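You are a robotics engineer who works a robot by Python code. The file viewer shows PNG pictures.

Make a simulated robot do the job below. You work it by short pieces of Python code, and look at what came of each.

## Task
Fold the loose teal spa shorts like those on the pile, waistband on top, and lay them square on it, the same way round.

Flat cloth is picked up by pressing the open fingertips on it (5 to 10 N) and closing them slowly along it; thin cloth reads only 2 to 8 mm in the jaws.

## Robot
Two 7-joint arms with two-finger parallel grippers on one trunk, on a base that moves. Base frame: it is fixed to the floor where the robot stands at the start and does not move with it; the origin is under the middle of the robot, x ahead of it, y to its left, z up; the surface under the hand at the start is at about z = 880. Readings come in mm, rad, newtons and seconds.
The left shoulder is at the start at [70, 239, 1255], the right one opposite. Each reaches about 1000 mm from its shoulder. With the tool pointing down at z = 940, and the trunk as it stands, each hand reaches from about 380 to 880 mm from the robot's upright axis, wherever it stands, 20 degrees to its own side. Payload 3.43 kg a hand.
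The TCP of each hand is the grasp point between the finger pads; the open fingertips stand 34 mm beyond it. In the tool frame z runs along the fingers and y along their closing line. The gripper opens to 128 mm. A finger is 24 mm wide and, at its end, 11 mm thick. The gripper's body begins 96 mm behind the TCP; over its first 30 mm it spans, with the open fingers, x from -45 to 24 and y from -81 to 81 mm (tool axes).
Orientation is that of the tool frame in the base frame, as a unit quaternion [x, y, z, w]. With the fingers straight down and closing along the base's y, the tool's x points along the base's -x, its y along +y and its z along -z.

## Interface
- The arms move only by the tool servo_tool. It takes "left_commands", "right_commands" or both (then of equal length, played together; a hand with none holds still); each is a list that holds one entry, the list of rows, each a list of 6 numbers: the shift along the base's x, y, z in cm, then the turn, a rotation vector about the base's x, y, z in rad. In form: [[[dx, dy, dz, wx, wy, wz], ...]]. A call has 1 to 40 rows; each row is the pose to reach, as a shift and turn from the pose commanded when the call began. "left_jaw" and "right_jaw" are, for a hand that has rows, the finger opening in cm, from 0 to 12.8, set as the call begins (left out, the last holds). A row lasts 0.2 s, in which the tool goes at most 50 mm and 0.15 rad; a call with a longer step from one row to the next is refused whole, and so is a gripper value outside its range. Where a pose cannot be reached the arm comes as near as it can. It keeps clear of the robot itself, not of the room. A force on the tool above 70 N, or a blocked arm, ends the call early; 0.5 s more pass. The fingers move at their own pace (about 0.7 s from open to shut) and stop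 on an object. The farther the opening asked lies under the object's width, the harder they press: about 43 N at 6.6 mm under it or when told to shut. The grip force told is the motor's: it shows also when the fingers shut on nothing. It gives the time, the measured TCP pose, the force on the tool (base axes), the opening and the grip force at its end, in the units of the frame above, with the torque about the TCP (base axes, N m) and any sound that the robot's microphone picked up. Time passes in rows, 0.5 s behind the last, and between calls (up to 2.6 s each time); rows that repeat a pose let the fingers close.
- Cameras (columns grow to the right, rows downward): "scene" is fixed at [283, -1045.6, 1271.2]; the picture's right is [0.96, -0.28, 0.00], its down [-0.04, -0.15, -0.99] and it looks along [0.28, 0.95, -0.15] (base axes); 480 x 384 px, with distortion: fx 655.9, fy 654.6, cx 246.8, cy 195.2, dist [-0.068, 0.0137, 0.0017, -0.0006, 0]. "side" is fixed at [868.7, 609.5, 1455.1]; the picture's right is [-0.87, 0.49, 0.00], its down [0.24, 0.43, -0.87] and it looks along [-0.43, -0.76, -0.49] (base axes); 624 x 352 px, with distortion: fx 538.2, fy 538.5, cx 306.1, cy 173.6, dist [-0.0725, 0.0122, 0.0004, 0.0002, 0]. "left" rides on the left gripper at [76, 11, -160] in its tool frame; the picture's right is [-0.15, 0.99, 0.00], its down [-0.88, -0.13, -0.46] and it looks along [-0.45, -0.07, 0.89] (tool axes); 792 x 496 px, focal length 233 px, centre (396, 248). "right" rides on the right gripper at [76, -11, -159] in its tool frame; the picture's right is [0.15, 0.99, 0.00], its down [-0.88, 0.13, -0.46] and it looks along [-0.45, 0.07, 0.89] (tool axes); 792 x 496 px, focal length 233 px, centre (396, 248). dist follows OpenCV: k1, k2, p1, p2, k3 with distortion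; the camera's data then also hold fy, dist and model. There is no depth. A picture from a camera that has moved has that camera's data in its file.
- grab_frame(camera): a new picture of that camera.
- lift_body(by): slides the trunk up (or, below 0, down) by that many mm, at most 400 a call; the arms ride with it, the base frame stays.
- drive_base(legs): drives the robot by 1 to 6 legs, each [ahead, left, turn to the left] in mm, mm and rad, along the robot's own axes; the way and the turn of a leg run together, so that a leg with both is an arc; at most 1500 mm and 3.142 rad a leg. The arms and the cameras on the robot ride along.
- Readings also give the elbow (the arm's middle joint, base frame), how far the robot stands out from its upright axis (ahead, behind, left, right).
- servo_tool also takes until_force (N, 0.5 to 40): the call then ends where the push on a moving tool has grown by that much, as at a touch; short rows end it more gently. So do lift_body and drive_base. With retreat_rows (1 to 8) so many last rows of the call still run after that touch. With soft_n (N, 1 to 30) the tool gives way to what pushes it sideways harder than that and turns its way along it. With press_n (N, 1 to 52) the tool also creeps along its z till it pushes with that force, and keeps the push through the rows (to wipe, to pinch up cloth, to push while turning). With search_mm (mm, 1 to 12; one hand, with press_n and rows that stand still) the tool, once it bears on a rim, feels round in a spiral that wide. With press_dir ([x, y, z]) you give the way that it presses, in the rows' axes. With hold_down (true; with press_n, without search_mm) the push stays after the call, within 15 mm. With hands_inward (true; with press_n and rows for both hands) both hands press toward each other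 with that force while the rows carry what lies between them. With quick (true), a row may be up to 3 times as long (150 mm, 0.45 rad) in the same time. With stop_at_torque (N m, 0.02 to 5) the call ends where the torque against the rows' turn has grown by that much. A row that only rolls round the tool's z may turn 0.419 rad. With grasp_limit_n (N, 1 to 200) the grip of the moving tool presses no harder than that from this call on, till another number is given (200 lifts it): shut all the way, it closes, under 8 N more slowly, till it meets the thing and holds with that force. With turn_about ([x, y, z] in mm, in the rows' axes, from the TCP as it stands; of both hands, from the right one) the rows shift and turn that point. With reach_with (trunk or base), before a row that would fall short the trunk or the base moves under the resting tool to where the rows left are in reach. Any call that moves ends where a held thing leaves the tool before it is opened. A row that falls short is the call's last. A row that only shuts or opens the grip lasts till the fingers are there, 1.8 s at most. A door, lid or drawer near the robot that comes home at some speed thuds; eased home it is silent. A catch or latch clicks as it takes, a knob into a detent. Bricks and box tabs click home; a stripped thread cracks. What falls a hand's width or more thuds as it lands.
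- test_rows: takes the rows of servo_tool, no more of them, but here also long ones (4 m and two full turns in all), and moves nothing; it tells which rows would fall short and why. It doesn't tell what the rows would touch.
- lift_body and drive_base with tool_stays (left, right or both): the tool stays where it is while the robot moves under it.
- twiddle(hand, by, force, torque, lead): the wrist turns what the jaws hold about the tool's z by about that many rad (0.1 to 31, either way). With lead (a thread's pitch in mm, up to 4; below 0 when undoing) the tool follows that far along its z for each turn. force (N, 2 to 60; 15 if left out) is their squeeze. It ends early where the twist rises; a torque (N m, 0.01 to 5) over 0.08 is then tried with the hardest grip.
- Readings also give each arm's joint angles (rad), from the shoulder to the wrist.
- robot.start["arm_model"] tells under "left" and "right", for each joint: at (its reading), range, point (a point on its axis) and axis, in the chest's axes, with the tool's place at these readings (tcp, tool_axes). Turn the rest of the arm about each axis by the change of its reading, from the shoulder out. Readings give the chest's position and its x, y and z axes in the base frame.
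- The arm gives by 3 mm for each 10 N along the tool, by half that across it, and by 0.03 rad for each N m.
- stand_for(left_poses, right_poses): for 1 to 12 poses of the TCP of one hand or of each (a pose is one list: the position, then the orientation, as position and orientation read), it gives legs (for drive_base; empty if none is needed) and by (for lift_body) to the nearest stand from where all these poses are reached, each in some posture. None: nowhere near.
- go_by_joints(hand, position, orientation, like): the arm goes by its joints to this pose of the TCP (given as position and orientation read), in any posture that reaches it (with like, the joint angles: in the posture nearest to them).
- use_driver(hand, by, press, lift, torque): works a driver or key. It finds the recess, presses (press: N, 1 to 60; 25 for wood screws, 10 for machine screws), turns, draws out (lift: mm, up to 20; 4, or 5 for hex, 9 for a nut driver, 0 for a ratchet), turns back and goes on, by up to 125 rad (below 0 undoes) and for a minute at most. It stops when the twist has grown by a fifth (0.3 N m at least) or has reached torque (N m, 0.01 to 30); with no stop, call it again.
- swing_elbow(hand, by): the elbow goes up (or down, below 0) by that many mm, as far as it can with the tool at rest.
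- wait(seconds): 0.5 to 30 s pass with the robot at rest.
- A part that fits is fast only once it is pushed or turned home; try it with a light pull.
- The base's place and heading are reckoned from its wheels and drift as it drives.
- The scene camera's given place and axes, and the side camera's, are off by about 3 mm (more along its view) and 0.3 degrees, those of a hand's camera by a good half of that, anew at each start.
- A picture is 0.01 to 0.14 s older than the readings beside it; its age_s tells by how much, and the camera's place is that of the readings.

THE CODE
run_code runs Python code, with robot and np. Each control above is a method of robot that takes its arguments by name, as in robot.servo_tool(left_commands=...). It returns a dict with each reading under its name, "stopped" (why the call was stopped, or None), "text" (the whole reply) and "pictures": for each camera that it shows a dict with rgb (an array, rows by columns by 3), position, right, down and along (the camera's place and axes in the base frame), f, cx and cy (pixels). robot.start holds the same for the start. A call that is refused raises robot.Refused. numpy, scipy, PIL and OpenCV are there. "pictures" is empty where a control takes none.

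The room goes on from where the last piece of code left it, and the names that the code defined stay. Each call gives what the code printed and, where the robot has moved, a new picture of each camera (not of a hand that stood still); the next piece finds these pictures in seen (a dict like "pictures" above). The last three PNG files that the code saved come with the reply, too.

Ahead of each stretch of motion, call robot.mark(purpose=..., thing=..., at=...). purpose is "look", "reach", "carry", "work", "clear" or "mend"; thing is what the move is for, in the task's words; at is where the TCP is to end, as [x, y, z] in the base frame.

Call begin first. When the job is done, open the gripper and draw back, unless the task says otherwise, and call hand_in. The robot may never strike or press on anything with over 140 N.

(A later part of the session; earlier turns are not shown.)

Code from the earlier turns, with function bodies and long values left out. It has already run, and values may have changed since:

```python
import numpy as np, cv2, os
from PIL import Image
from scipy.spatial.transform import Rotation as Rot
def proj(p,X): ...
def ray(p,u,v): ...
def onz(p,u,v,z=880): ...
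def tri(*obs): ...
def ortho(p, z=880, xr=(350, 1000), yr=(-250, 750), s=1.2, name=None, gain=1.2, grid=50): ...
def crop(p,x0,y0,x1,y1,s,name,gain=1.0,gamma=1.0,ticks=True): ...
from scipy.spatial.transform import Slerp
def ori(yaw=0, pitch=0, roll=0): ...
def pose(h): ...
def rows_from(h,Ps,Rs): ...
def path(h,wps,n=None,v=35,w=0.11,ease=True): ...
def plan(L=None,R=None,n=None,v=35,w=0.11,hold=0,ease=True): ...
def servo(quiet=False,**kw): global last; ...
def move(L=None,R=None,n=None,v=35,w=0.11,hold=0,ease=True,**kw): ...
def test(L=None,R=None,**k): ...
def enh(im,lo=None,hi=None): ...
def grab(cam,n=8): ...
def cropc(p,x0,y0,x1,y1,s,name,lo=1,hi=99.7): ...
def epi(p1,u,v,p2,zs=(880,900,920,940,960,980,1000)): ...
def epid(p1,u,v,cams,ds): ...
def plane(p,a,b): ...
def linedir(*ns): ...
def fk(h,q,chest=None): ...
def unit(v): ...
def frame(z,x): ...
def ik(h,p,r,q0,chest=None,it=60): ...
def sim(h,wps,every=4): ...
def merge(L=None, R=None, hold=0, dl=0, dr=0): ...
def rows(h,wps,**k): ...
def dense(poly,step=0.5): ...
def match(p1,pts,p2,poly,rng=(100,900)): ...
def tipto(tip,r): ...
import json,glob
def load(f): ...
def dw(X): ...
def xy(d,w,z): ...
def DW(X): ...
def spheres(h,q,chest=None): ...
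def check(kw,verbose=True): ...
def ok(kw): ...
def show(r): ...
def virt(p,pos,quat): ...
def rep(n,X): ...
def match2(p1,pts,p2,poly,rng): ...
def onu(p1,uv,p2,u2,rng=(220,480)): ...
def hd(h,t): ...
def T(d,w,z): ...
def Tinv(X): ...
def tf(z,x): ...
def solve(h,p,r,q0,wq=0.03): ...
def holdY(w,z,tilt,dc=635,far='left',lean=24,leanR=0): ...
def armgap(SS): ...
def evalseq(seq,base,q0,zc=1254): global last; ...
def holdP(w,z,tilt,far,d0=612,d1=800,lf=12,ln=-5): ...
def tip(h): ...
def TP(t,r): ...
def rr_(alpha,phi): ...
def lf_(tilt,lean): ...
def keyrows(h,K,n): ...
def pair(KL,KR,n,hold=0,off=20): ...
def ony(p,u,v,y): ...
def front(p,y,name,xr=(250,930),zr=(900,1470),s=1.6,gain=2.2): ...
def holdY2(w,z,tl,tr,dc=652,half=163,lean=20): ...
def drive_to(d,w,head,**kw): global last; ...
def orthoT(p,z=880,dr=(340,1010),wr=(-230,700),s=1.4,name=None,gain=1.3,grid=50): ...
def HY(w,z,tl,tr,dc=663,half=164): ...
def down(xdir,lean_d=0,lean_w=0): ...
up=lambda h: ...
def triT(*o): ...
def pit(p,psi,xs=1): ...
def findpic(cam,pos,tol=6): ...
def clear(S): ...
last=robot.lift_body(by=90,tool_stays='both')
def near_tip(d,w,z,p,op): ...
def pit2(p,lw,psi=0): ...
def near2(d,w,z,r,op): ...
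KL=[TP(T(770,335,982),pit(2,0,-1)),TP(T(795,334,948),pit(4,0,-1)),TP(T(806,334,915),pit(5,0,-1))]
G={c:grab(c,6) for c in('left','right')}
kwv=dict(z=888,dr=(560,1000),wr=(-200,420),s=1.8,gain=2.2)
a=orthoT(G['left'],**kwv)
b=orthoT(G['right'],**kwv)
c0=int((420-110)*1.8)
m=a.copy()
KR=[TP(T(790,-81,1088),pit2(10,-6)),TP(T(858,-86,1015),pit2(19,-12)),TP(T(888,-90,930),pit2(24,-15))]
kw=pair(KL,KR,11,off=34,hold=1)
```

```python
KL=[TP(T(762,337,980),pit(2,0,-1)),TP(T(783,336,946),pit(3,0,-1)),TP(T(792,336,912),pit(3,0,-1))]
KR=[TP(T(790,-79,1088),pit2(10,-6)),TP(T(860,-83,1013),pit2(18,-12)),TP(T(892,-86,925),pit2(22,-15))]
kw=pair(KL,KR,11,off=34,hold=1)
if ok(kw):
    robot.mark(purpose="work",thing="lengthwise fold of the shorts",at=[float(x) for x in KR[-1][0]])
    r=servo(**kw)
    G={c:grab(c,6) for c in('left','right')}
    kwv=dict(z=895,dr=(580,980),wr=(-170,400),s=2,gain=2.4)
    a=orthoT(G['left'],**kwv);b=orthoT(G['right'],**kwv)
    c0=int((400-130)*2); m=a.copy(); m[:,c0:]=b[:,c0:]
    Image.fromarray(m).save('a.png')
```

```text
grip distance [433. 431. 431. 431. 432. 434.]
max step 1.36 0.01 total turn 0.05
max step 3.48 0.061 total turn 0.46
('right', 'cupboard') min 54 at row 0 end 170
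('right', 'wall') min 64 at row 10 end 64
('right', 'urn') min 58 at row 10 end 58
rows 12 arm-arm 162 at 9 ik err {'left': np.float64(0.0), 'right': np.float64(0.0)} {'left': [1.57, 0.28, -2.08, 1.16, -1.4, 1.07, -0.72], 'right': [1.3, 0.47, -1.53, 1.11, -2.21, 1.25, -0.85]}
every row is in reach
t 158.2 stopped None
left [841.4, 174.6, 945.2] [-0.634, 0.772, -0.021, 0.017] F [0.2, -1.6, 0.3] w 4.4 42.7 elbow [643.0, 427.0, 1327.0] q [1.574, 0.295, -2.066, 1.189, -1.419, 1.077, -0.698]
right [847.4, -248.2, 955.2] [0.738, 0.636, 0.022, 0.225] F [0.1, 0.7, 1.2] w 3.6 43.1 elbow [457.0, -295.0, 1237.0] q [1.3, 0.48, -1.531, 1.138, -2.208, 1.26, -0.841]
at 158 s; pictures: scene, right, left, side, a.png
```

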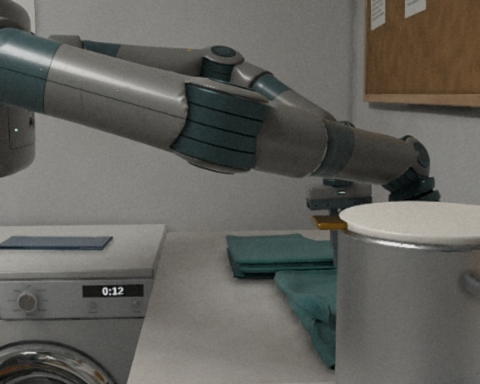

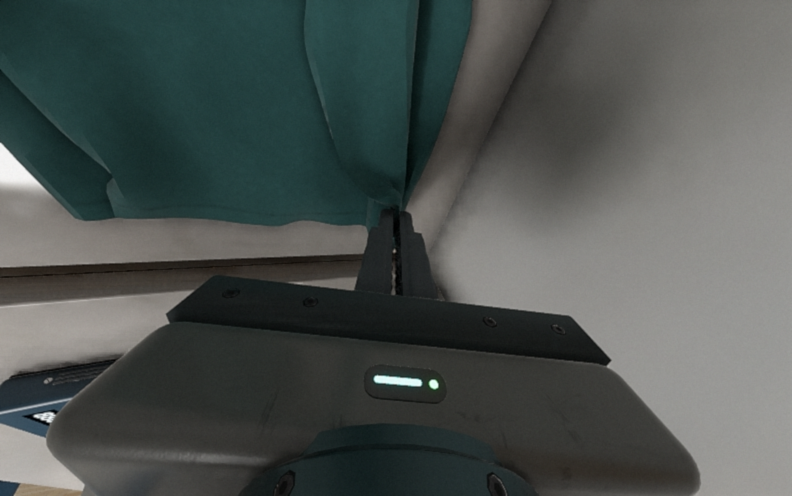

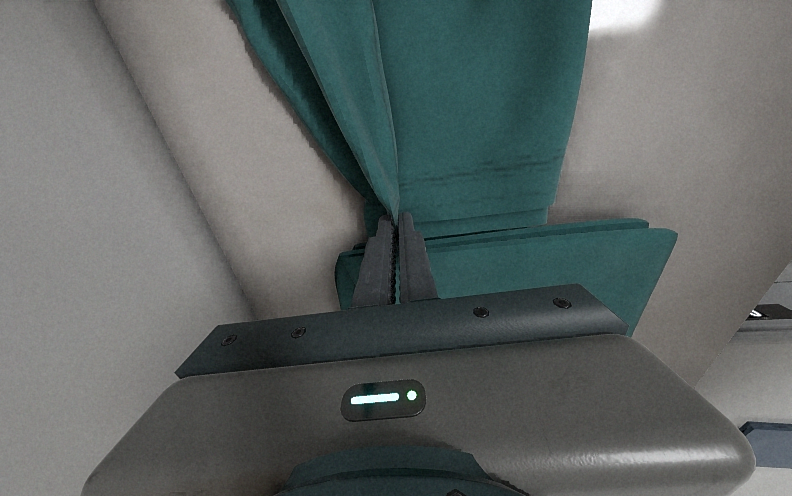

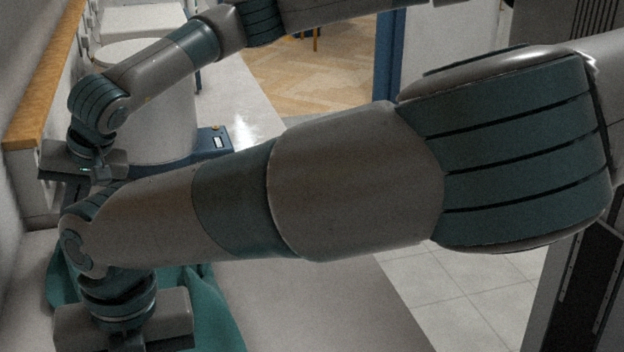

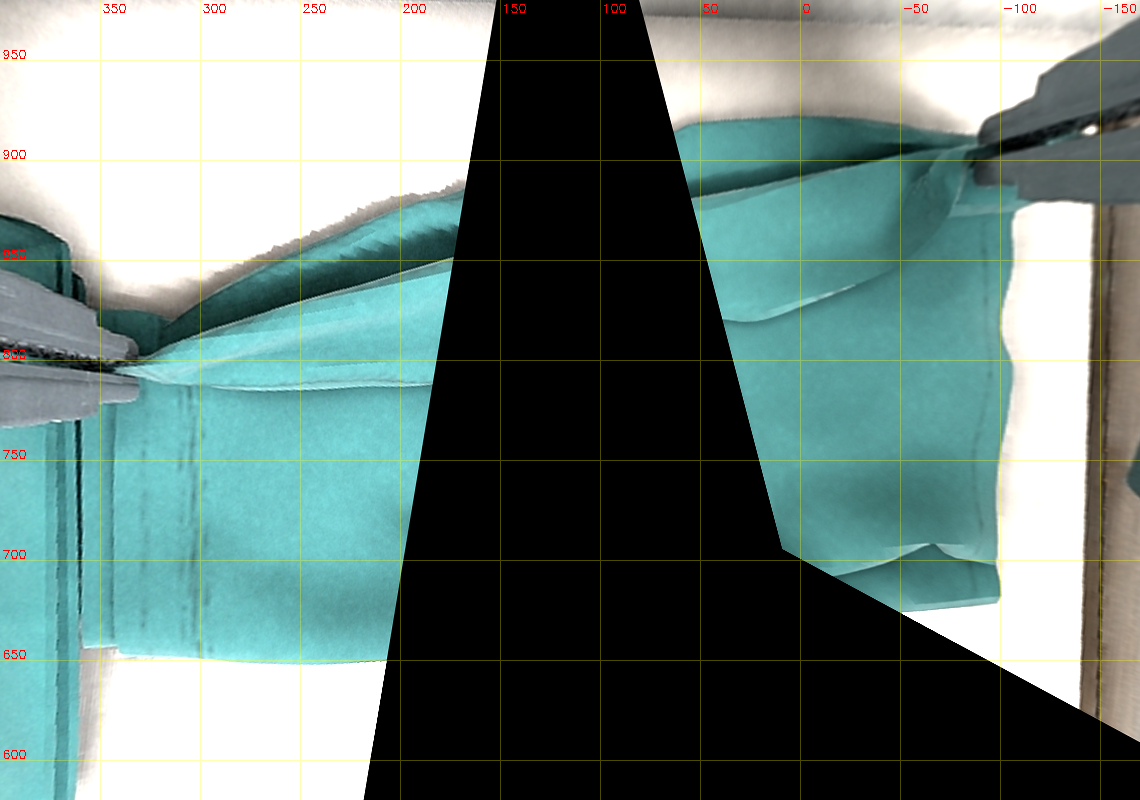

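```python
RLe=pit(3,0,-1); RRe=pit2(22,-15)
robot.mark(purpose="work",thing="lengthwise fold of the shorts",at=[float(x) for x in TP(T(894,-86,903),RRe)[0]])
r=move([TP(T(793,336,898),RLe)],[TP(T(894,-86,903),RRe)],n=3,quiet=True)
L=[TP(T(800,335,903),RLe),TP(T(822,325,935),RLe),TP(T(825,300,1000),pit(8,0,-1)),TP(T(790,250,1090),pit(8,0,-1))]
R=[TP(T(900,-85,908),RRe),TP(T(912,-72,940),RRe),TP(T(890,-50,1005),RRe),TP(T(820,-30,1090),pit2(12,-5))]
kw=merge(rows('left',L,n=11),rows('right',R,n=11),dl=2,dr=2)
if ok(kw):
    robot.mark(purpose="clear",thing="loose teal spa shorts",at=[float(x) for x in L[-1][0]])
    r=servo(**kw,left_jaw=3.0,right_jaw=3.0)
def topview(z=895,dr=(560,980),wr=(-170,420),s=2,split=110,gain=2.2,name='a.png'):
    kwv=dict(z=z,dr=dr,wr=wr,s=s,gain=gain)
    a=orthoT(G['left'],**kwv);b=orthoT(G['right'],**kwv); c0=int((wr[1]-split)*s); a[:,c0:]=b[:,c0:]; Image.fromarray(a).save(name)
G={c:grab(c,6) for c in('left','right')}; topview()
```

```text
('right', 'wall') min 46 at row 3 end 109
('right', 'board') min 64 at row 8 end 89
('right', 'urn') min 56 at row 0 end 135
rows 13 arm-arm 45 at 12 ik err {'left': np.float64(0.0), 'right': np.float64(0.0)} {'left': [1.82, 0.21, -1.99, 1.28, -1.34, 1.23, -0.55], 'right': [1.49, 0.54, -1.38, 1.37, -1.88, 1.61, -0.79]}
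every row is in reach
t 162.8 stopped None
left [819.3, 91.1, 1123.8] [-0.633, 0.772, -0.051, 0.043] F [-0.2, -0.1, 0.4] w 30.4 0.1 elbow [631.0, 392.0, 1438.0] q [1.833, 0.211, -1.988, 1.299, -1.339, 1.234, -0.545]
right [791.7, -187.2, 1122.1] [0.764, 0.634, 0.031, 0.112] F [0.9, 0.7, -0.3] w 29.6 0.1 elbow [451.0, -324.0, 1317.0] q [1.491, 0.553, -1.389, 1.395, -1.885, 1.614, -0.777]
at 163 s; pictures: scene, right, left, side, a.png
```

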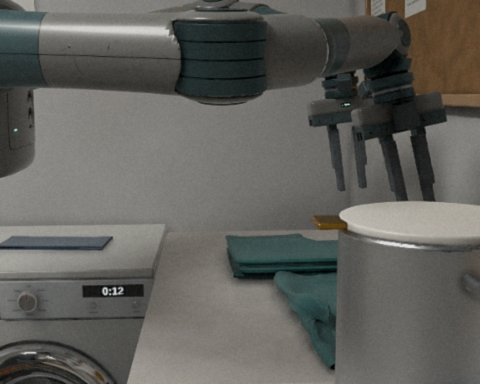

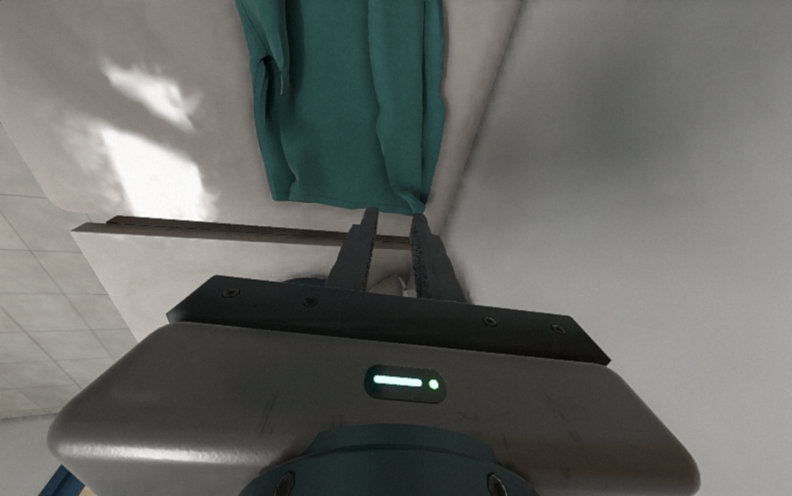

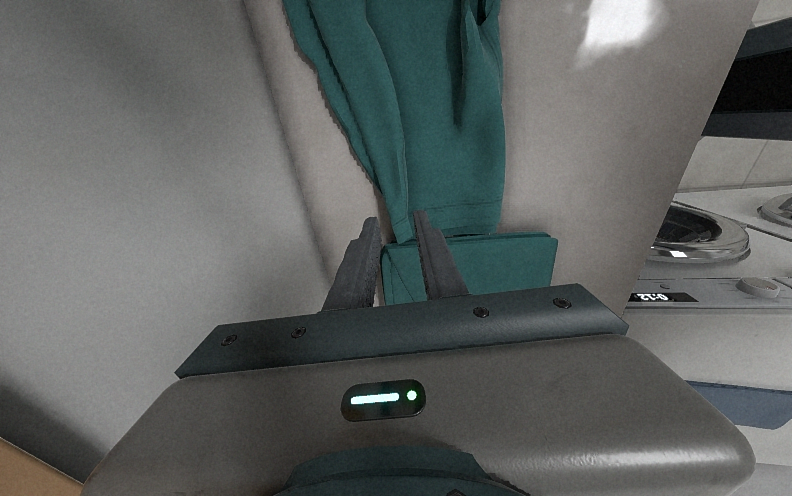

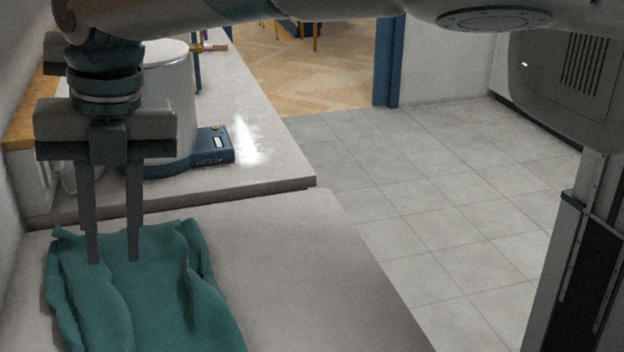

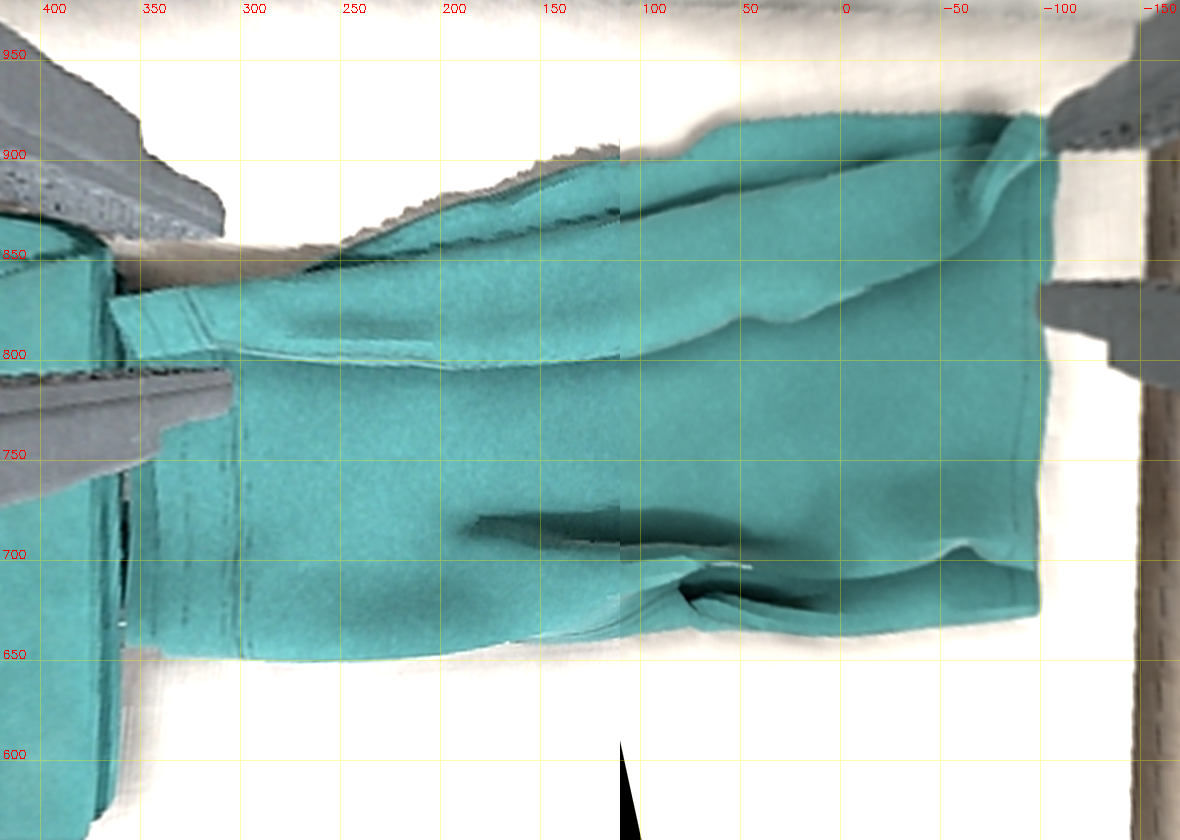

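```python
def holdW(dn,df,w,z,tilt=0,ln=20,lf=0,xf=-1):
    return {'left':(T(dn,w,z),pit3(ln,tilt,-1)),'right':(T(df,w,z),pit3(lf,tilt,xf))}
def pit3(lean,tilt,xs=-1):
    a=np.radians(lean);t=np.radians(tilt)
    return tf((np.sin(a),np.cos(a)*np.sin(t),-np.cos(a)*np.cos(t)),(xs,0,0))
for xf,q7 in((-1,-2.2),(1,1.0)):
  for hd_ in(10,20,30):
    q0={'left':[1.8,0.6,-1.8,1.6,-1.4,1.3,-2.0],'right':[1.6,0.5,-1.6,1.3,-1.7,1.4,q7]}
    print('xf',xf,'heading in table frame',hd_)
    evalseq([('pick',holdW(675,805,311,884,0,20,0,xf)),('up',holdW(620,750,290,1360,20,25,5,xf)),('over',holdW(593,723,565,1335,25,25,5,xf)),('turn',holdW(593,723,385,1140,10,25,5,xf)),('end',holdW(593,723,586,945,0,22,2,xf))],(57,200,hd_-11.3),q0,1341)
```

```text
xf -1 heading in table frame 10
pick: l q[1.4, 0.3, -1.9, 1.7, -2.2, 1.1, -1.7] e0/0.00 pile64 | r q[1.3, -0.0, -1.6, 0.7, -1.7, 1.3, -2.3] e0/0.00 pile70 | arms 54 hands 38
up: l q[2.2, 0.1, -1.6, 1.7, -1.5, 1.8, -1.8] e0/0.00 board361 | r q[1.9, 0.3, -1.3, 1.3, -1.3, 1.6, -2.0] e0/0.00 cupboard154 | arms 73 hands 32
over: l q[2.1, 0.7, -1.7, 2.1, -1.6, 1.8, -2.2] e0/0.00 lwall327 | r q[1.9, -0.3, -1.3, 0.6, -1.4, 1.5, -2.0] e0/0.00 board198 | arms 73 hands 32
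turn: l q[1.8, 0.5, -1.7, 2.2, -1.9, 1.6, -1.6] e0/0.00 pile310 | r q[1.7, 0.2, -1.5, 1.3, -1.5, 1.4, -1.8] e0/0.00 board198 | arms 73 hands 32
end: l q[1.5, 1.0, -1.9, 2.1, -2.2, 1.0, -2.0] e0/0.00 pile125 | r q[1.4, -0.4, -1.6, 0.6, -1.8, 1.3, -2.0] e53/0.13 pile132 | arms 55 hands 9
xf -1 heading in table frame 20
pick: l q[1.4, 0.1, -2.0, 1.6, -2.1, 1.1, -1.8] e0/0.00 pile64 | r q[1.3, 0.3, -1.7, 1.0, -1.7, 1.3, -2.1] e0/0.00 pile70 | arms 69 hands 38
up: l q[2.2, -0.0, -1.6, 1.6, -1.5, 1.7, -2.0] e0/0.00 board361 | r q[1.9, 0.6, -1.3, 1.4, -1.3, 1.6, -1.8] e0/0.00 cupboard130 | arms 73 hands 32
over: l q[2.1, 0.5, -1.7, 2.0, -1.7, 1.7, -2.2] e0/0.00 lwall346 | r q[1.8, 0.0, -1.4, 1.0, -1.4, 1.5, -1.8] e0/0.00 board198 | arms 73 hands 32
turn: l q[1.8, 0.3, -1.7, 2.1, -1.9, 1.5, -1.7] e0/0.00 pile310 | r q[1.7, 0.4, -1.6, 1.5, -1.5, 1.4, -1.7] e0/0.00 board197 | arms 73 hands 32
end: l q[1.5, 0.7, -1.9, 1.9, -2.1, 1.0, -2.1] e0/0.00 pile125 | r q[1.4, -0.4, -1.6, 0.3, -1.7, 1.4, -2.1] e14/0.04 pile132 | arms 61 hands 27
xf -1 heading in table frame 30
pick: l q[1.4, -0.2, -2.0, 1.4, -2.0, 1.0, -1.9] e0/0.00 pile64 | r q[1.3, 0.6, -1.7, 1.2, -1.7, 1.3, -1.9] e0/0.00 pile70 | arms 69 hands 38
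up: l q[2.2, -0.2, -1.5, 1.5, -1.5, 1.7, -2.1] e0/0.00 board361 | r q[1.9, 0.8, -1.3, 1.6, -1.3, 1.7, -1.8] e0/0.00 cupboard120 | arms 73 hands 32
over: l q[2.1, 0.3, -1.7, 1.8, -1.7, 1.6, -2.3] e0/0.00 lwall370 | r q[1.8, 0.3, -1.4, 1.2, -1.4, 1.5, -1.7] e0/0.00 board198 | arms 73 hands 32
turn: l q[1.8, 0.1, -1.7, 1.9, -1.9, 1.5, -1.8] e0/0.00 pile310 | r q[1.7, 0.7, -1.6, 1.7, -1.6, 1.5, -1.6] e0/0.00 board197 | arms 73 hands 32
end: l q[1.5, 0.5, -1.9, 1.8, -2.0, 1.0, -2.2] e0/0.00 pile125 | r q[1.4, -0.0, -1.7, 0.7, -1.6, 1.4, -1.9] e0/0.00 pile131 | arms 70 hands 36
xf 1 heading in table frame 10
pick: l q[1.4, 0.3, -1.9, 1.7, -2.2, 1.1, -1.7] e0/0.00 pile64 | r q[1.3, -0.0, -1.6, 0.7, -1.7, 1.3, 0.9] e0/0.00 pile70 | arms 54 hands 86
up: l q[2.2, 0.1, -1.6, 1.7, -1.5, 1.8, -1.8] e0/0.00 board361 | r q[1.9, 0.3, -1.3, 1.3, -1.3, 1.6, 1.2] e0/0.00 board122 | arms 83 hands 85
over: l q[2.1, 0.7, -1.7, 2.1, -1.6, 1.8, -2.2] e0/0.00 lwall327 | r q[1.9, -0.3, -1.3, 0.6, -1.4, 1.5, 1.1] e0/0.00 board149 | arms 76 hands 85
turn: l q[1.8, 0.5, -1.7, 2.2, -1.9, 1.6, -1.6] e0/0.00 pile310 | r q[1.7, 0.2, -1.5, 1.3, -1.5, 1.4, 1.4] e0/0.00 board149 | arms 94 hands 85
end: l q[1.5, 1.0, -1.9, 2.1, -2.2, 1.0, -2.0] e0/0.00 pile125 | r q[1.4, -0.4, -1.6, 0.6, -1.8, 1.3, 1.2] e53/0.13 pile130 | arms 75 hands 54
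xf 1 heading in table frame 20
pick: l q[1.4, 0.1, -2.0, 1.6, -2.1, 1.1, -1.8] e0/0.00 pile64 | r q[1.3, 0.3, -1.7, 1.0, -1.7, 1.3, 1.1] e0/0.00 wall70 | arms 77 hands 86
up: l q[2.2, -0.0, -1.6, 1.6, -1.5, 1.7, -2.0] e0/0.00 board361 | r q[1.9, 0.6, -1.3, 1.4, -1.3, 1.6, 1.3] e0/0.00 board122 | arms 91 hands 85
over: l q[2.1, 0.5, -1.7, 2.0, -1.7, 1.7, -2.2] e0/0.00 lwall346 | r q[1.8, 0.0, -1.4, 1.0, -1.4, 1.5, 1.3] e0/0.00 board149 | arms 93 hands 85
turn: l q[1.8, 0.3, -1.7, 2.1, -1.9, 1.5, -1.7] e0/0.00 pile310 | r q[1.7, 0.4, -1.6, 1.5, -1.5, 1.4, 1.5] e0/0.00 board149 | arms 99 hands 85
end: l q[1.5, 0.7, -1.9, 1.9, -2.1, 1.0, -2.1] e0/0.00 pile125 | r q[1.4, -0.4, -1.6, 0.3, -1.7, 1.4, 1.0] e14/0.04 pile131 | arms 69 hands 75
xf 1 heading in table frame 30
pick: l q[1.4, -0.2, -2.0, 1.4, -2.0, 1.0, -1.9] e0/0.00 pile64 | r q[1.3, 0.6, -1.7, 1.2, -1.7, 1.3, 1.2] e0/0.00 wall70 | arms 88 hands 86
up: l q[2.2, -0.2, -1.5, 1.5, -1.5, 1.7, -2.1] e0/0.00 board361 | r q[1.9, 0.8, -1.3, 1.6, -1.3, 1.7, 1.4] e0/0.00 cupboard120 | arms 95 hands 85
over: l q[2.1, 0.3, -1.7, 1.8, -1.7, 1.6, -2.3] e0/0.00 lwall370 | r q[1.8, 0.3, -1.4, 1.2, -1.4, 1.5, 1.5] e0/0.00 board149 | arms 99 hands 85
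turn: l q[1.8, 0.1, -1.7, 1.9, -1.9, 1.5, -1.8] e0/0.00 pile310 | r q[1.7, 0.7, -1.6, 1.7, -1.6, 1.5, 1.6] e0/0.00 board149 | arms 99 hands 85
end: l q[1.5, 0.5, -1.9, 1.8, -2.0, 1.0, -2.2] e0/0.00 pile125 | r q[1.4, -0.0, -1.7, 0.7, -1.6, 1.4, 1.3] e0/0.00 pile131 | arms 90 hands 85
at 163 s; pictures: none, as the robot has not moved
```

```python
Rb=pit3(22,0,1)
L=[TP(T(720,310,1075),Slerp([0,1],Rot.concatenate([pose('left')[1],pit3(15,0,-1)]))(0.4)),TP(T(630,345,1030),pit3(15,0,-1))]
R=[TP(T(785,20,1050),Slerp([0,1],Rot.concatenate([pose('right')[1],Rb]))(0.55)),TP(T(765,110,960),Rb),TP(T(768,122,901),Rb)]
kw=merge(rows('left',L,n=14),rows('right',R,n=18))
if ok(kw):
    robot.mark(purpose="mend",thing="curled side edge of the shorts",at=[float(x) for x in R[-1][0]])
    r=servo(**kw,left_jaw=5.0,right_jaw=12.0)
    R=[TP(T(d,122,z),Rb) for d,z in((802,900),(835,908),(868,924),(900,934),(908,965),(870,1040))]
    kw=plan(None,R,n=13); good=ok(kw)
```

```text
rows 18 arm-arm 57 at 0 ik err {'left': np.float64(0.0), 'right': np.float64(0.0)} {'left': [1.9, 0.53, -2.15, 2.1, -1.81, 1.08, -1.52], 'right': [1.06, 0.39, -1.31, 1.57, -2.38, 1.45, 1.11]}
every row is in reach
t 167.5 stopped None
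left [677.0, 216.1, 1062.5] [0.097, 0.987, -0.013, 0.13] F [0.1, -0.2, -0.6] w 50.3 0.0 elbow [613.0, 528.0, 1451.0] q [1.904, 0.522, -2.154, 2.107, -1.82, 1.073, -1.504]
right [764.1, -28.7, 932.8] [0.977, -0.096, 0.192, 0.02] F [1.3, 0.4, 1.3] w 119.7 0.1 elbow [442.0, -258.0, 1149.0] q [1.056, 0.394, -1.297, 1.587, -2.395, 1.457, 1.117]
('right', 'wall') min 47 at row 7 end 84
('right', 'board') min 36 at row 9 end 64
rows 13 arm-arm 87 at 0 ik err {'left': 0, 'right': np.float64(0.0)} {'left': [1.9, 0.52, -2.15, 2.11, -1.82, 1.07, -1.5], 'right': [1.3, 0.27, -1.21, 1.25, -2.21, 1.5, 0.87]}
every row is in reach
at 168 s; pictures: scene, right, left, side
```

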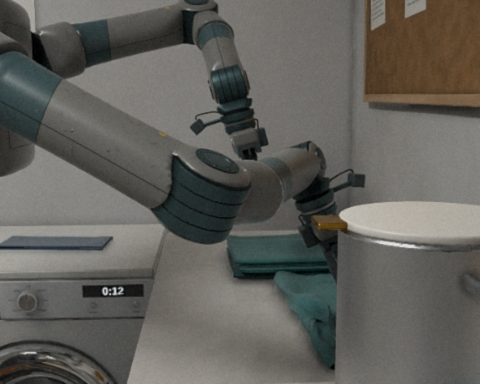

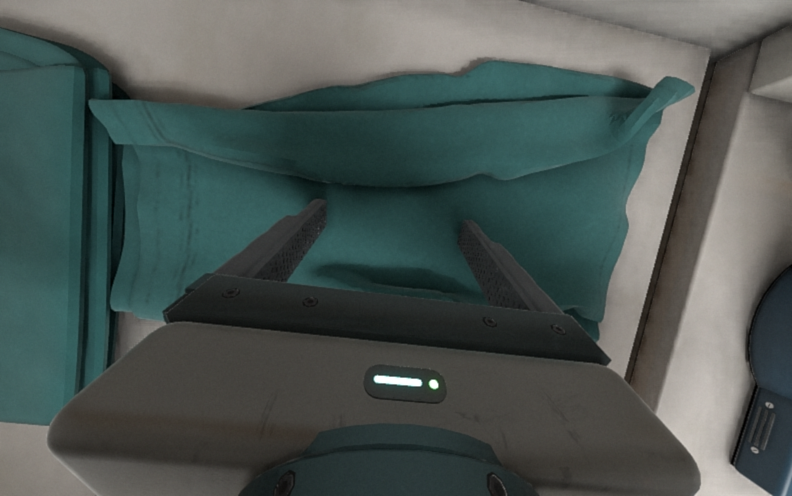

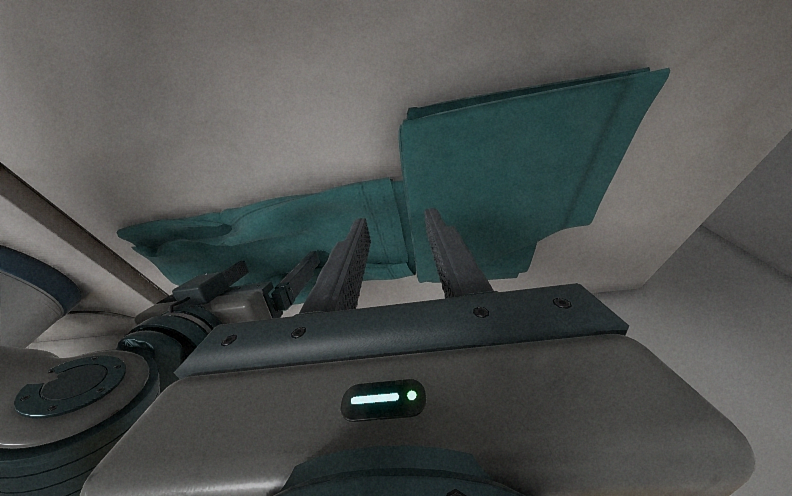

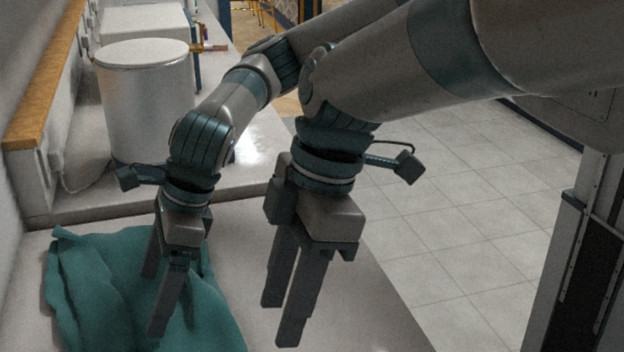

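```python
R=[TP(T(d,122,z),Rb) for d,z in((802,900),(835,908),(868,924),(900,934),(900,962),(825,1020))]
kw=plan(None,R,n=13,hold=1)
if ok(kw):
    robot.mark(purpose="mend",thing="curled side edge of the shorts",at=[float(x) for x in R[-1][0]])
    r=servo(**kw)
    G={c:grab(c,6) for c in('left','right')}
    orthoT(G['right'],z=893,dr=(600,990),wr=(-170,420),s=2,gain=2.2,name='a.png')
    orthoT(G['left'],z=893,dr=(600,990),wr=(-170,420),s=2,gain=2.2,name='b.png')
```

```text
('right', 'wall') min 54 at row 7 end 129
('right', 'board') min 49 at row 8 end 109
rows 14 arm-arm 87 at 0 ik err {'left': 0, 'right': np.float64(0.0)} {'left': [1.9, 0.52, -2.15, 2.11, -1.82, 1.07, -1.5], 'right': [1.24, 0.34, -1.22, 1.45, -2.24, 1.55, 0.99]}
every row is in reach
t 170.7 stopped None
left [676.7, 216.3, 1063.1] [0.097, 0.987, -0.013, 0.13] F [-0.2, 0.0, -0.6] w 50.3 0.0 elbow [613.0, 528.0, 1452.0] q [1.906, 0.524, -2.154, 2.11, -1.819, 1.075, -1.504]
right [821.0, -40.0, 1051.3] [0.976, -0.097, 0.192, 0.017] F [1.2, -0.6, 0.5] w 119.7 0.1 elbow [481.0, -248.0, 1220.0] q [1.243, 0.349, -1.222, 1.47, -2.236, 1.548, 1.002]
at 171 s; pictures: scene, right, side, a.png, b.png
```

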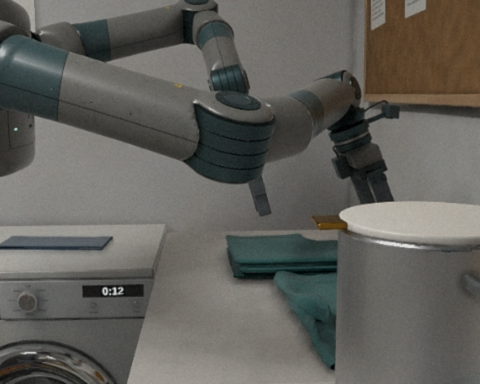

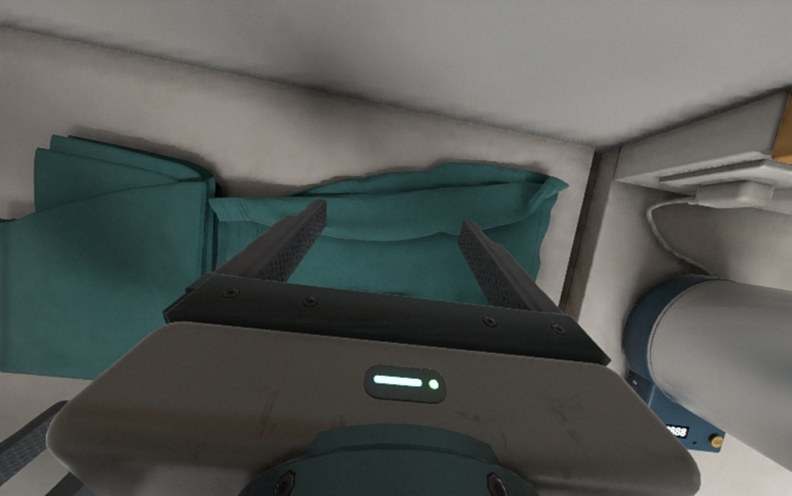

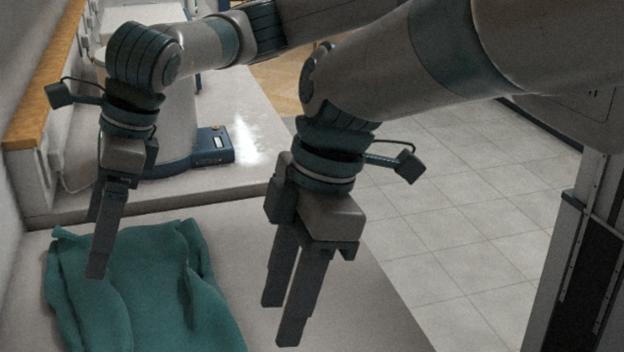

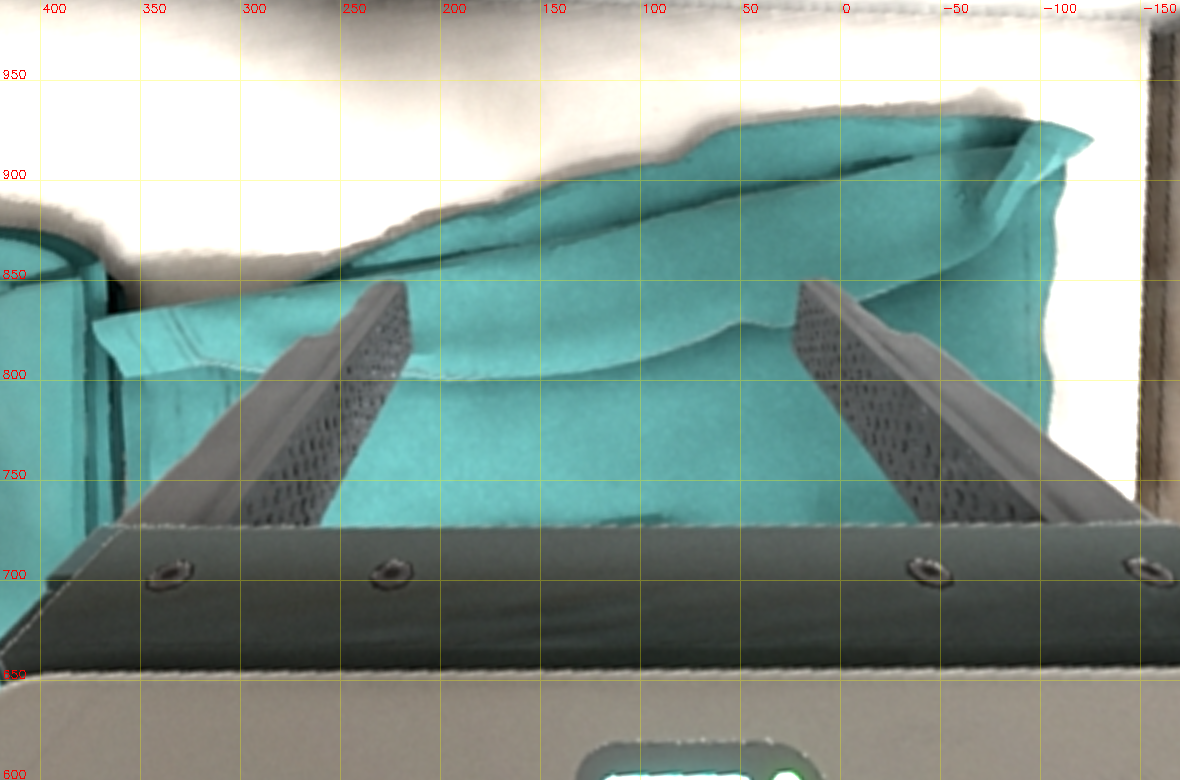

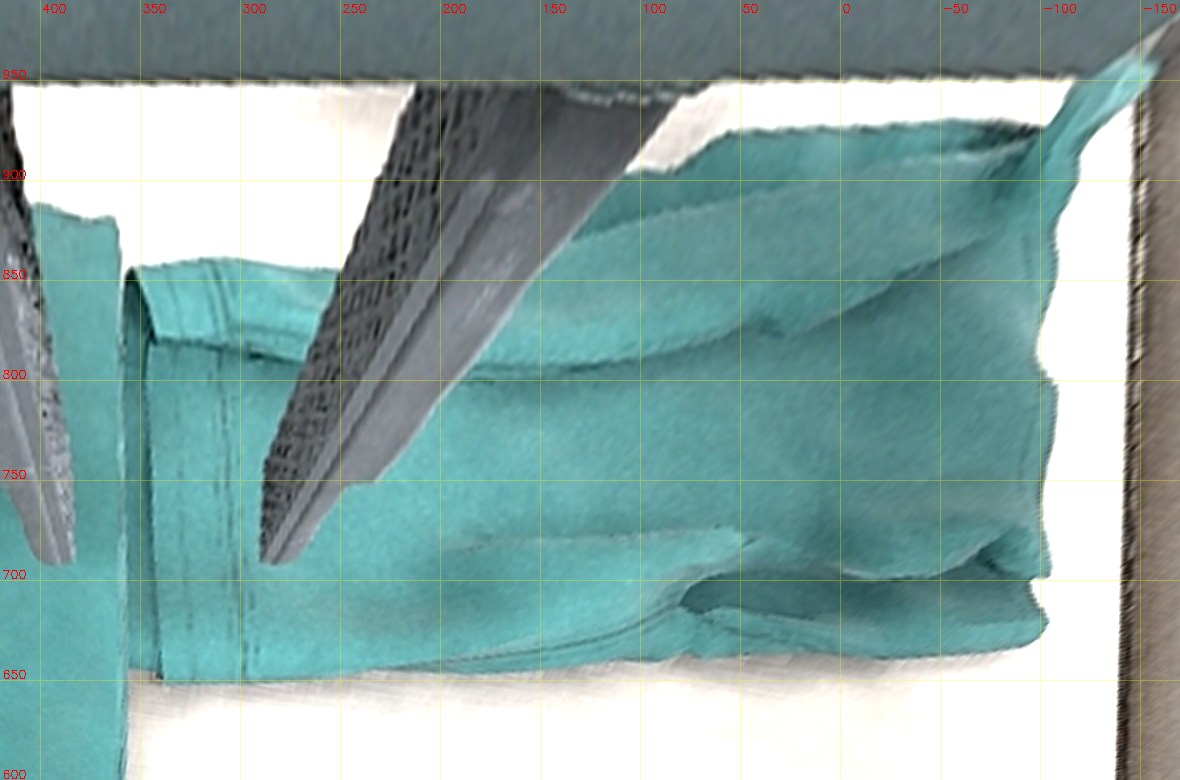

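```python
fs=sorted(glob.glob('pics/*_right.json'),key=lambda s:int(os.path.basename(s).split('_')[0]))
R168=[load(f) for f in fs if abs(json.load(open(f))['position'][2]-1109)<8][-1]; print(Tinv(R168['position']))
G={c:grab(c,12) for c in('left','right','side')}
crop(R168,70,60,330,260,5,'a.png',2.6,0.9)
crop(G['left'],340,165,440,295,9,'b.png',3,0.9)
crop(G['side'],35,205,260,352,6,'c.png',2.6,0.9)
```

```text
[ 765.50363273  133.3831634  1108.8       ]
at 171 s; pictures: a.png, b.png, c.png
```

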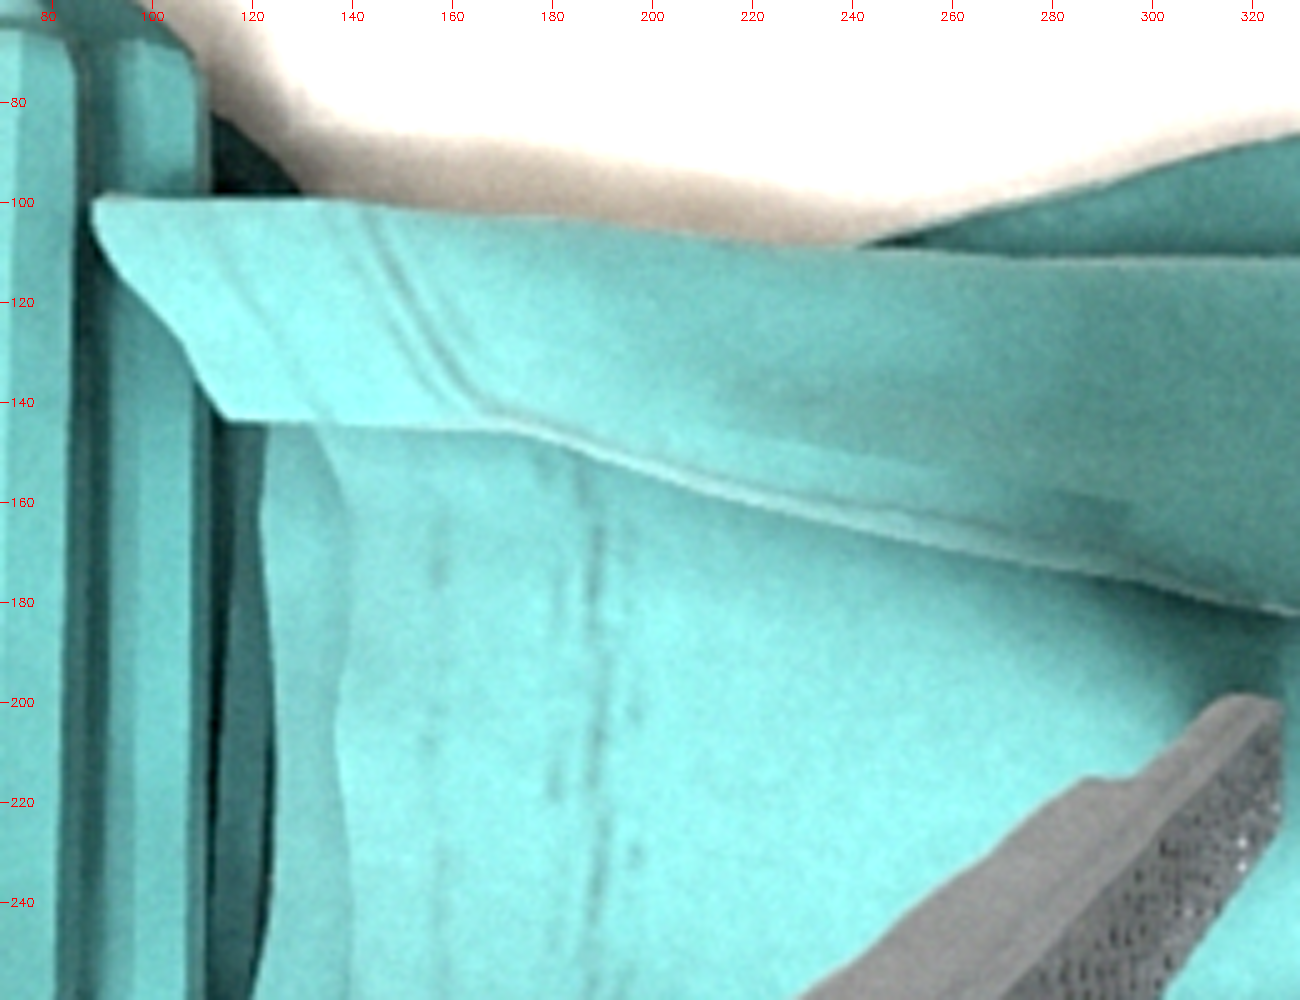

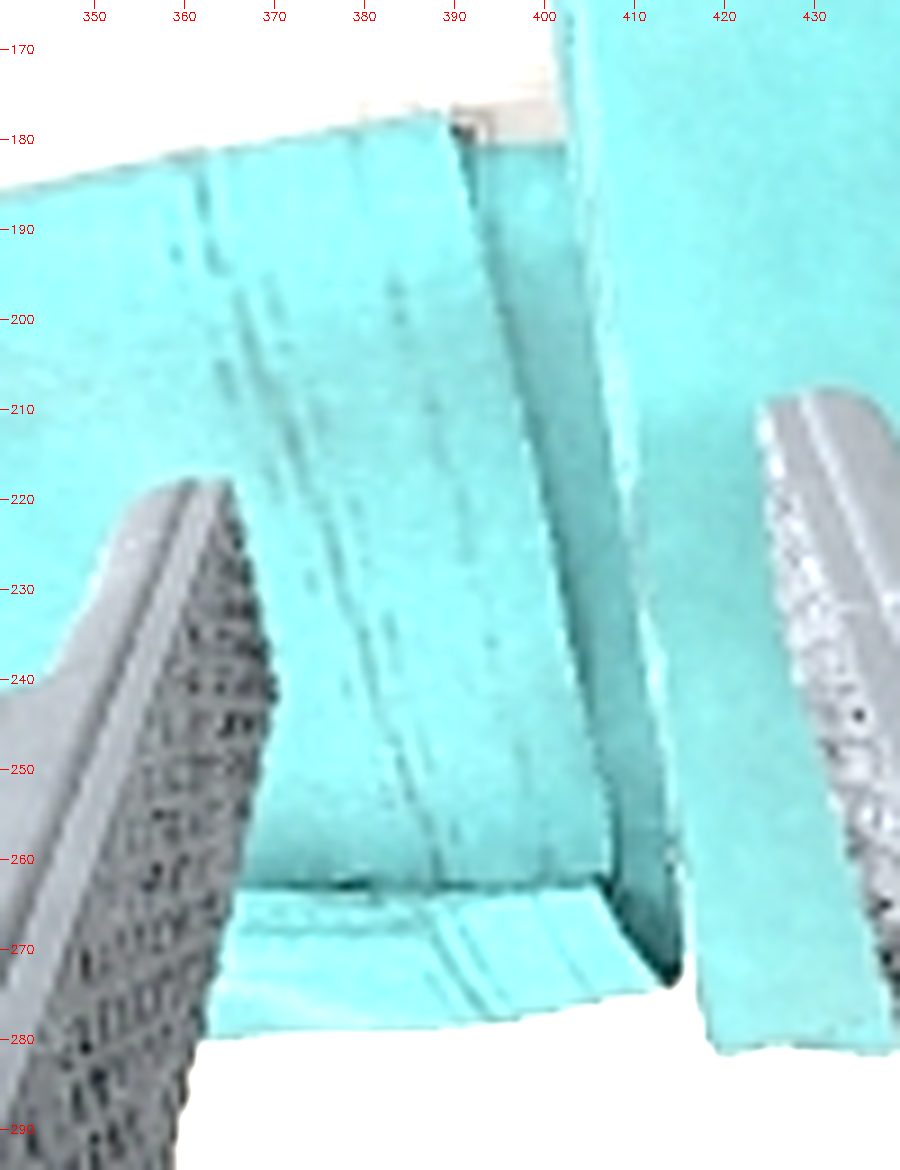

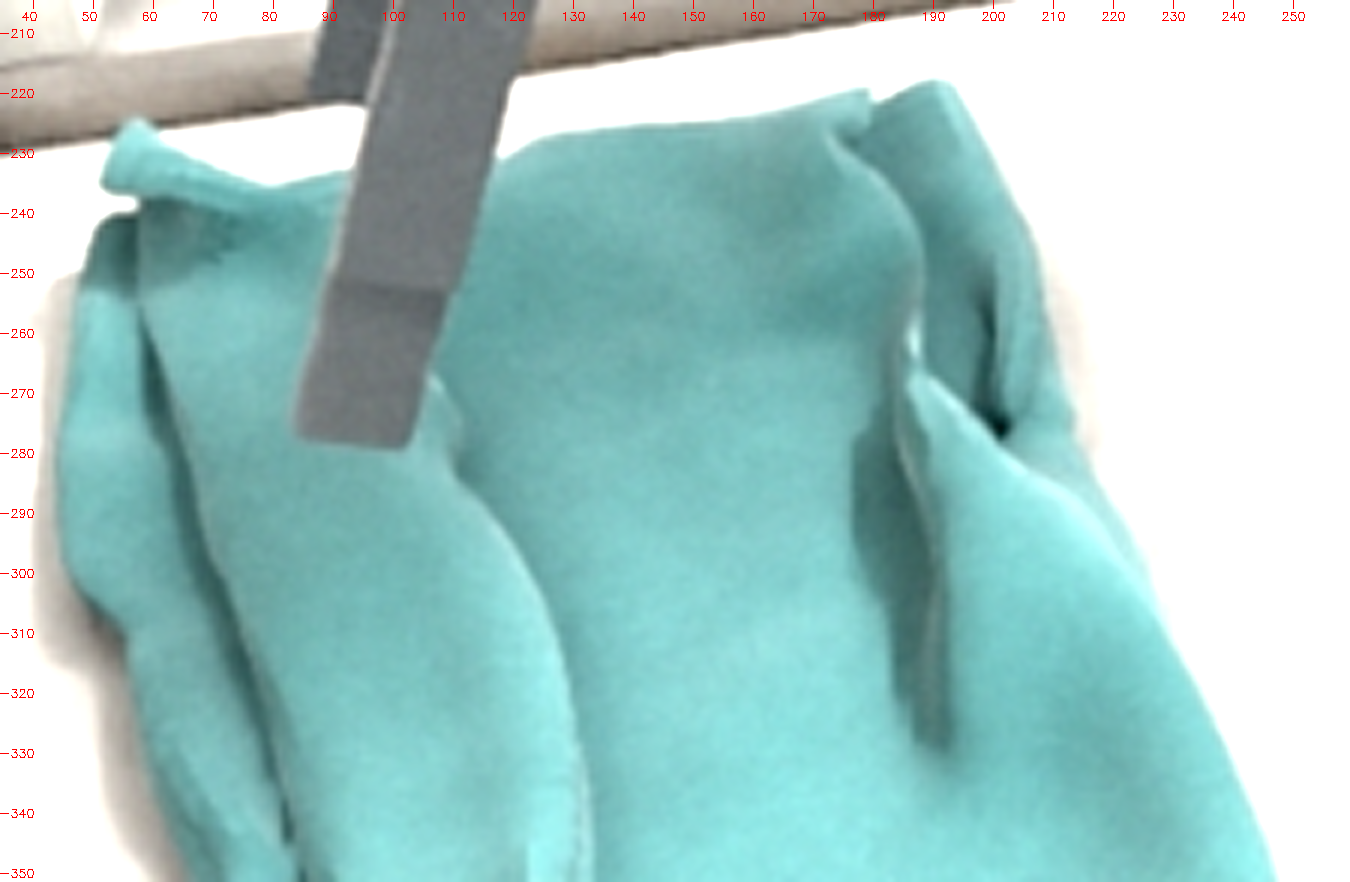

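```python
print('loop',triT((R168,89,100),(G['left'],414,274)))
print('seam corner',triT((R168,115,143),(G['left'],406,263)))
print('stitch at seam',triT((R168,168,143),(G['left'],387,265)))
print('hem tip',triT((R168,694,91),(G['right'],568,187)))
print('notch',triT((R168,483,176),(G['right'],443,232)), triT((R168,483,176),(G['side'],110,283)))
def matchT(p1,pts,p2,poly,rng):
    D=dense(poly)
    for uv in pts:
        o,d=ray(p1,*uv); s=np.arange(*rng,1.0); X=o+s[:,None]*d; U=proj(p2,X)
        dd=np.linalg.norm(U[:,None]-D[None],axis=2).min(1); i=dd.argmin(); print(uv,Tinv(X[i]).round(),round(dd[i],1))
print('flap edge');matchT(R168,[(300,178),(340,184),(390,186),(440,183),(520,176)],G['side'],[(107,267),(111,276),(110,283),(122,298),(128,315),(132,335),(133,351)],(160,300))
print('flap fold');matchT(R168,[(300,111),(360,110),(420,108),(500,104),(580,100)],G['side'],[(58,240),(58,255),(63,272),(70,298),(78,322),(84,345)],(160,320))
print('top layer waist',triT((R168,190,200),(G['left'],385,248)))
```

```text
loop (array([827. , 355. , 918.3]), [0.5, 0.5])
seam corner (array([801.1, 343.3, 912.7]), [0.2, 0.2])
stitch at seam (array([807.4, 309.2, 907. ]), [1.0, 1.0])
hem tip (array([ 909.7, -103.9,  922.5]), [0.0, 0.0])
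notch (array([827.9,  43.5, 882.4]), [0.6, 0.6]) (array([827.8,  44. , 885.6]), [1.0, 1.0])
flap edge
(300, 178) [798. 210. 896.] 0.4
(340, 184) [800. 179. 879.] 0.0
(390, 186) [803. 131. 892.] 0.1
(440, 183) [813.  86. 891.] 0.1
(520, 176) [832.   9. 888.] 0.1
flap fold
(300, 111) [846. 208. 915.] 10.3
(360, 110) [866. 167. 889.] 0.2
(420, 108) [877. 114. 888.] 0.2
(500, 104) [894.  39. 885.] 0.2
(580, 100) [911. -38. 885.] 0.1
top layer waist (array([769.8, 307.1, 894.2]), [6.2, 6.2])
at 171 s; pictures: none, as the robot has not moved
```

```python
q0={h:last[h+'_joint angles'] for h in('left','right')}
cur={h:(tip(h),pose(h)[1]) for h in q0}
for hh in(10,20,30):
    evalseq([('stay',cur)],(57,200,hh-11.3),q0,1341)
evalseq([('stay',cur),('pre',holdW(672,782,304,950,0,12,0,1)),('pick',holdW(672,800,304,885,0,12,0,1)),('up',holdW(640,768,280,1360,15,15,3,1)),('over',holdW(593,721,565,1335,25,15,3,1)),('turn',holdW(593,721,385,1140,10,15,3,1)),('end',holdW(593,721,575,945,0,12,0,1))],(57,200,18.7),q0,1341)
th=np.radians(30); C=np.array([[295,110],[295,-110],[110,280],[-110,280],[-295,110],[110,-280]]); Rm=np.array([[np.cos(th),-np.sin(th)],[np.sin(th),np.cos(th)]]); print((C@Rm.T+[57,200]).round())
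```

```text
stay: l q[1.9, 0.3, -2.1, 1.9, -1.7, 1.0, -1.7] e0/0.00 pile214 | r q[1.2, 0.6, -1.2, 1.6, -2.2, 1.6, 1.1] e0/0.00 urn83 | arms 139 hands 126
stay: l q[1.8, 0.1, -2.0, 1.8, -1.7, 1.0, -1.8] e0/0.00 pile214 | r q[1.1, 0.8, -1.1, 1.8, -2.2, 1.6, 1.2] e0/0.00 urn64 | arms 139 hands 126
stay: l q[1.8, -0.1, -2.0, 1.6, -1.6, 1.1, -1.9] e0/0.00 pile214 | r q[1.1, 1.1, -1.1, 1.9, -2.1, 1.5, 1.3] e0/0.00 urn67 | arms 139 hands 126
stay: l q[1.8, -0.1, -2.0, 1.6, -1.6, 1.1, -1.9] e0/0.00 pile214 | r q[1.1, 1.1, -1.1, 1.9, -2.1, 1.5, 1.3] e0/0.00 urn67 | arms 139 hands 126
pre: l q[1.6, -0.2, -2.0, 1.3, -1.6, 1.1, -2.1] e0/0.00 pile135 | r q[1.1, 0.6, -1.2, 1.4, -1.9, 1.7, 1.2] e0/0.00 wall93 | arms 34 hands 30
pick: l q[1.5, -0.2, -2.1, 1.2, -1.7, 1.0, -2.1] e0/0.00 pile70 | r q[1.1, 0.6, -1.2, 1.3, -2.0, 1.5, 1.1] e0/0.00 pile71 | arms 46 hands 48
up: l q[2.2, -0.3, -1.6, 1.2, -1.3, 1.6, -2.3] e0/0.00 board316 | r q[1.7, 0.7, -1.0, 1.5, -1.5, 2.0, 1.3] e0/0.00 board97 | arms 57 hands 48
over: l q[2.2, 0.2, -1.8, 1.6, -1.5, 1.6, -2.4] e0/0.00 board363 | r q[1.7, 0.3, -1.1, 1.2, -1.6, 1.7, 1.5] e0/0.00 board144 | arms 61 hands 48
turn: l q[1.9, 0.0, -1.8, 1.8, -1.6, 1.4, -1.9] e0/0.00 pile316 | r q[1.5, 0.6, -1.2, 1.7, -1.7, 1.7, 1.5] e0/0.00 board144 | arms 61 hands 48
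end: l q[1.6, 0.4, -2.0, 1.7, -1.7, 1.0, -2.3] e0/0.00 pile130 | r q[1.3, -0.0, -1.4, 0.7, -1.8, 1.5, 1.2] e0/0.00 pile131 | arms 52 hands 48
[[ 257.  443.]
 [ 367.  252.]
 [  12.  497.]
 [-178.  387.]
 [-253.  148.]
 [ 292.   13.]]
at 171 s; pictures: none, as the robot has not moved
```

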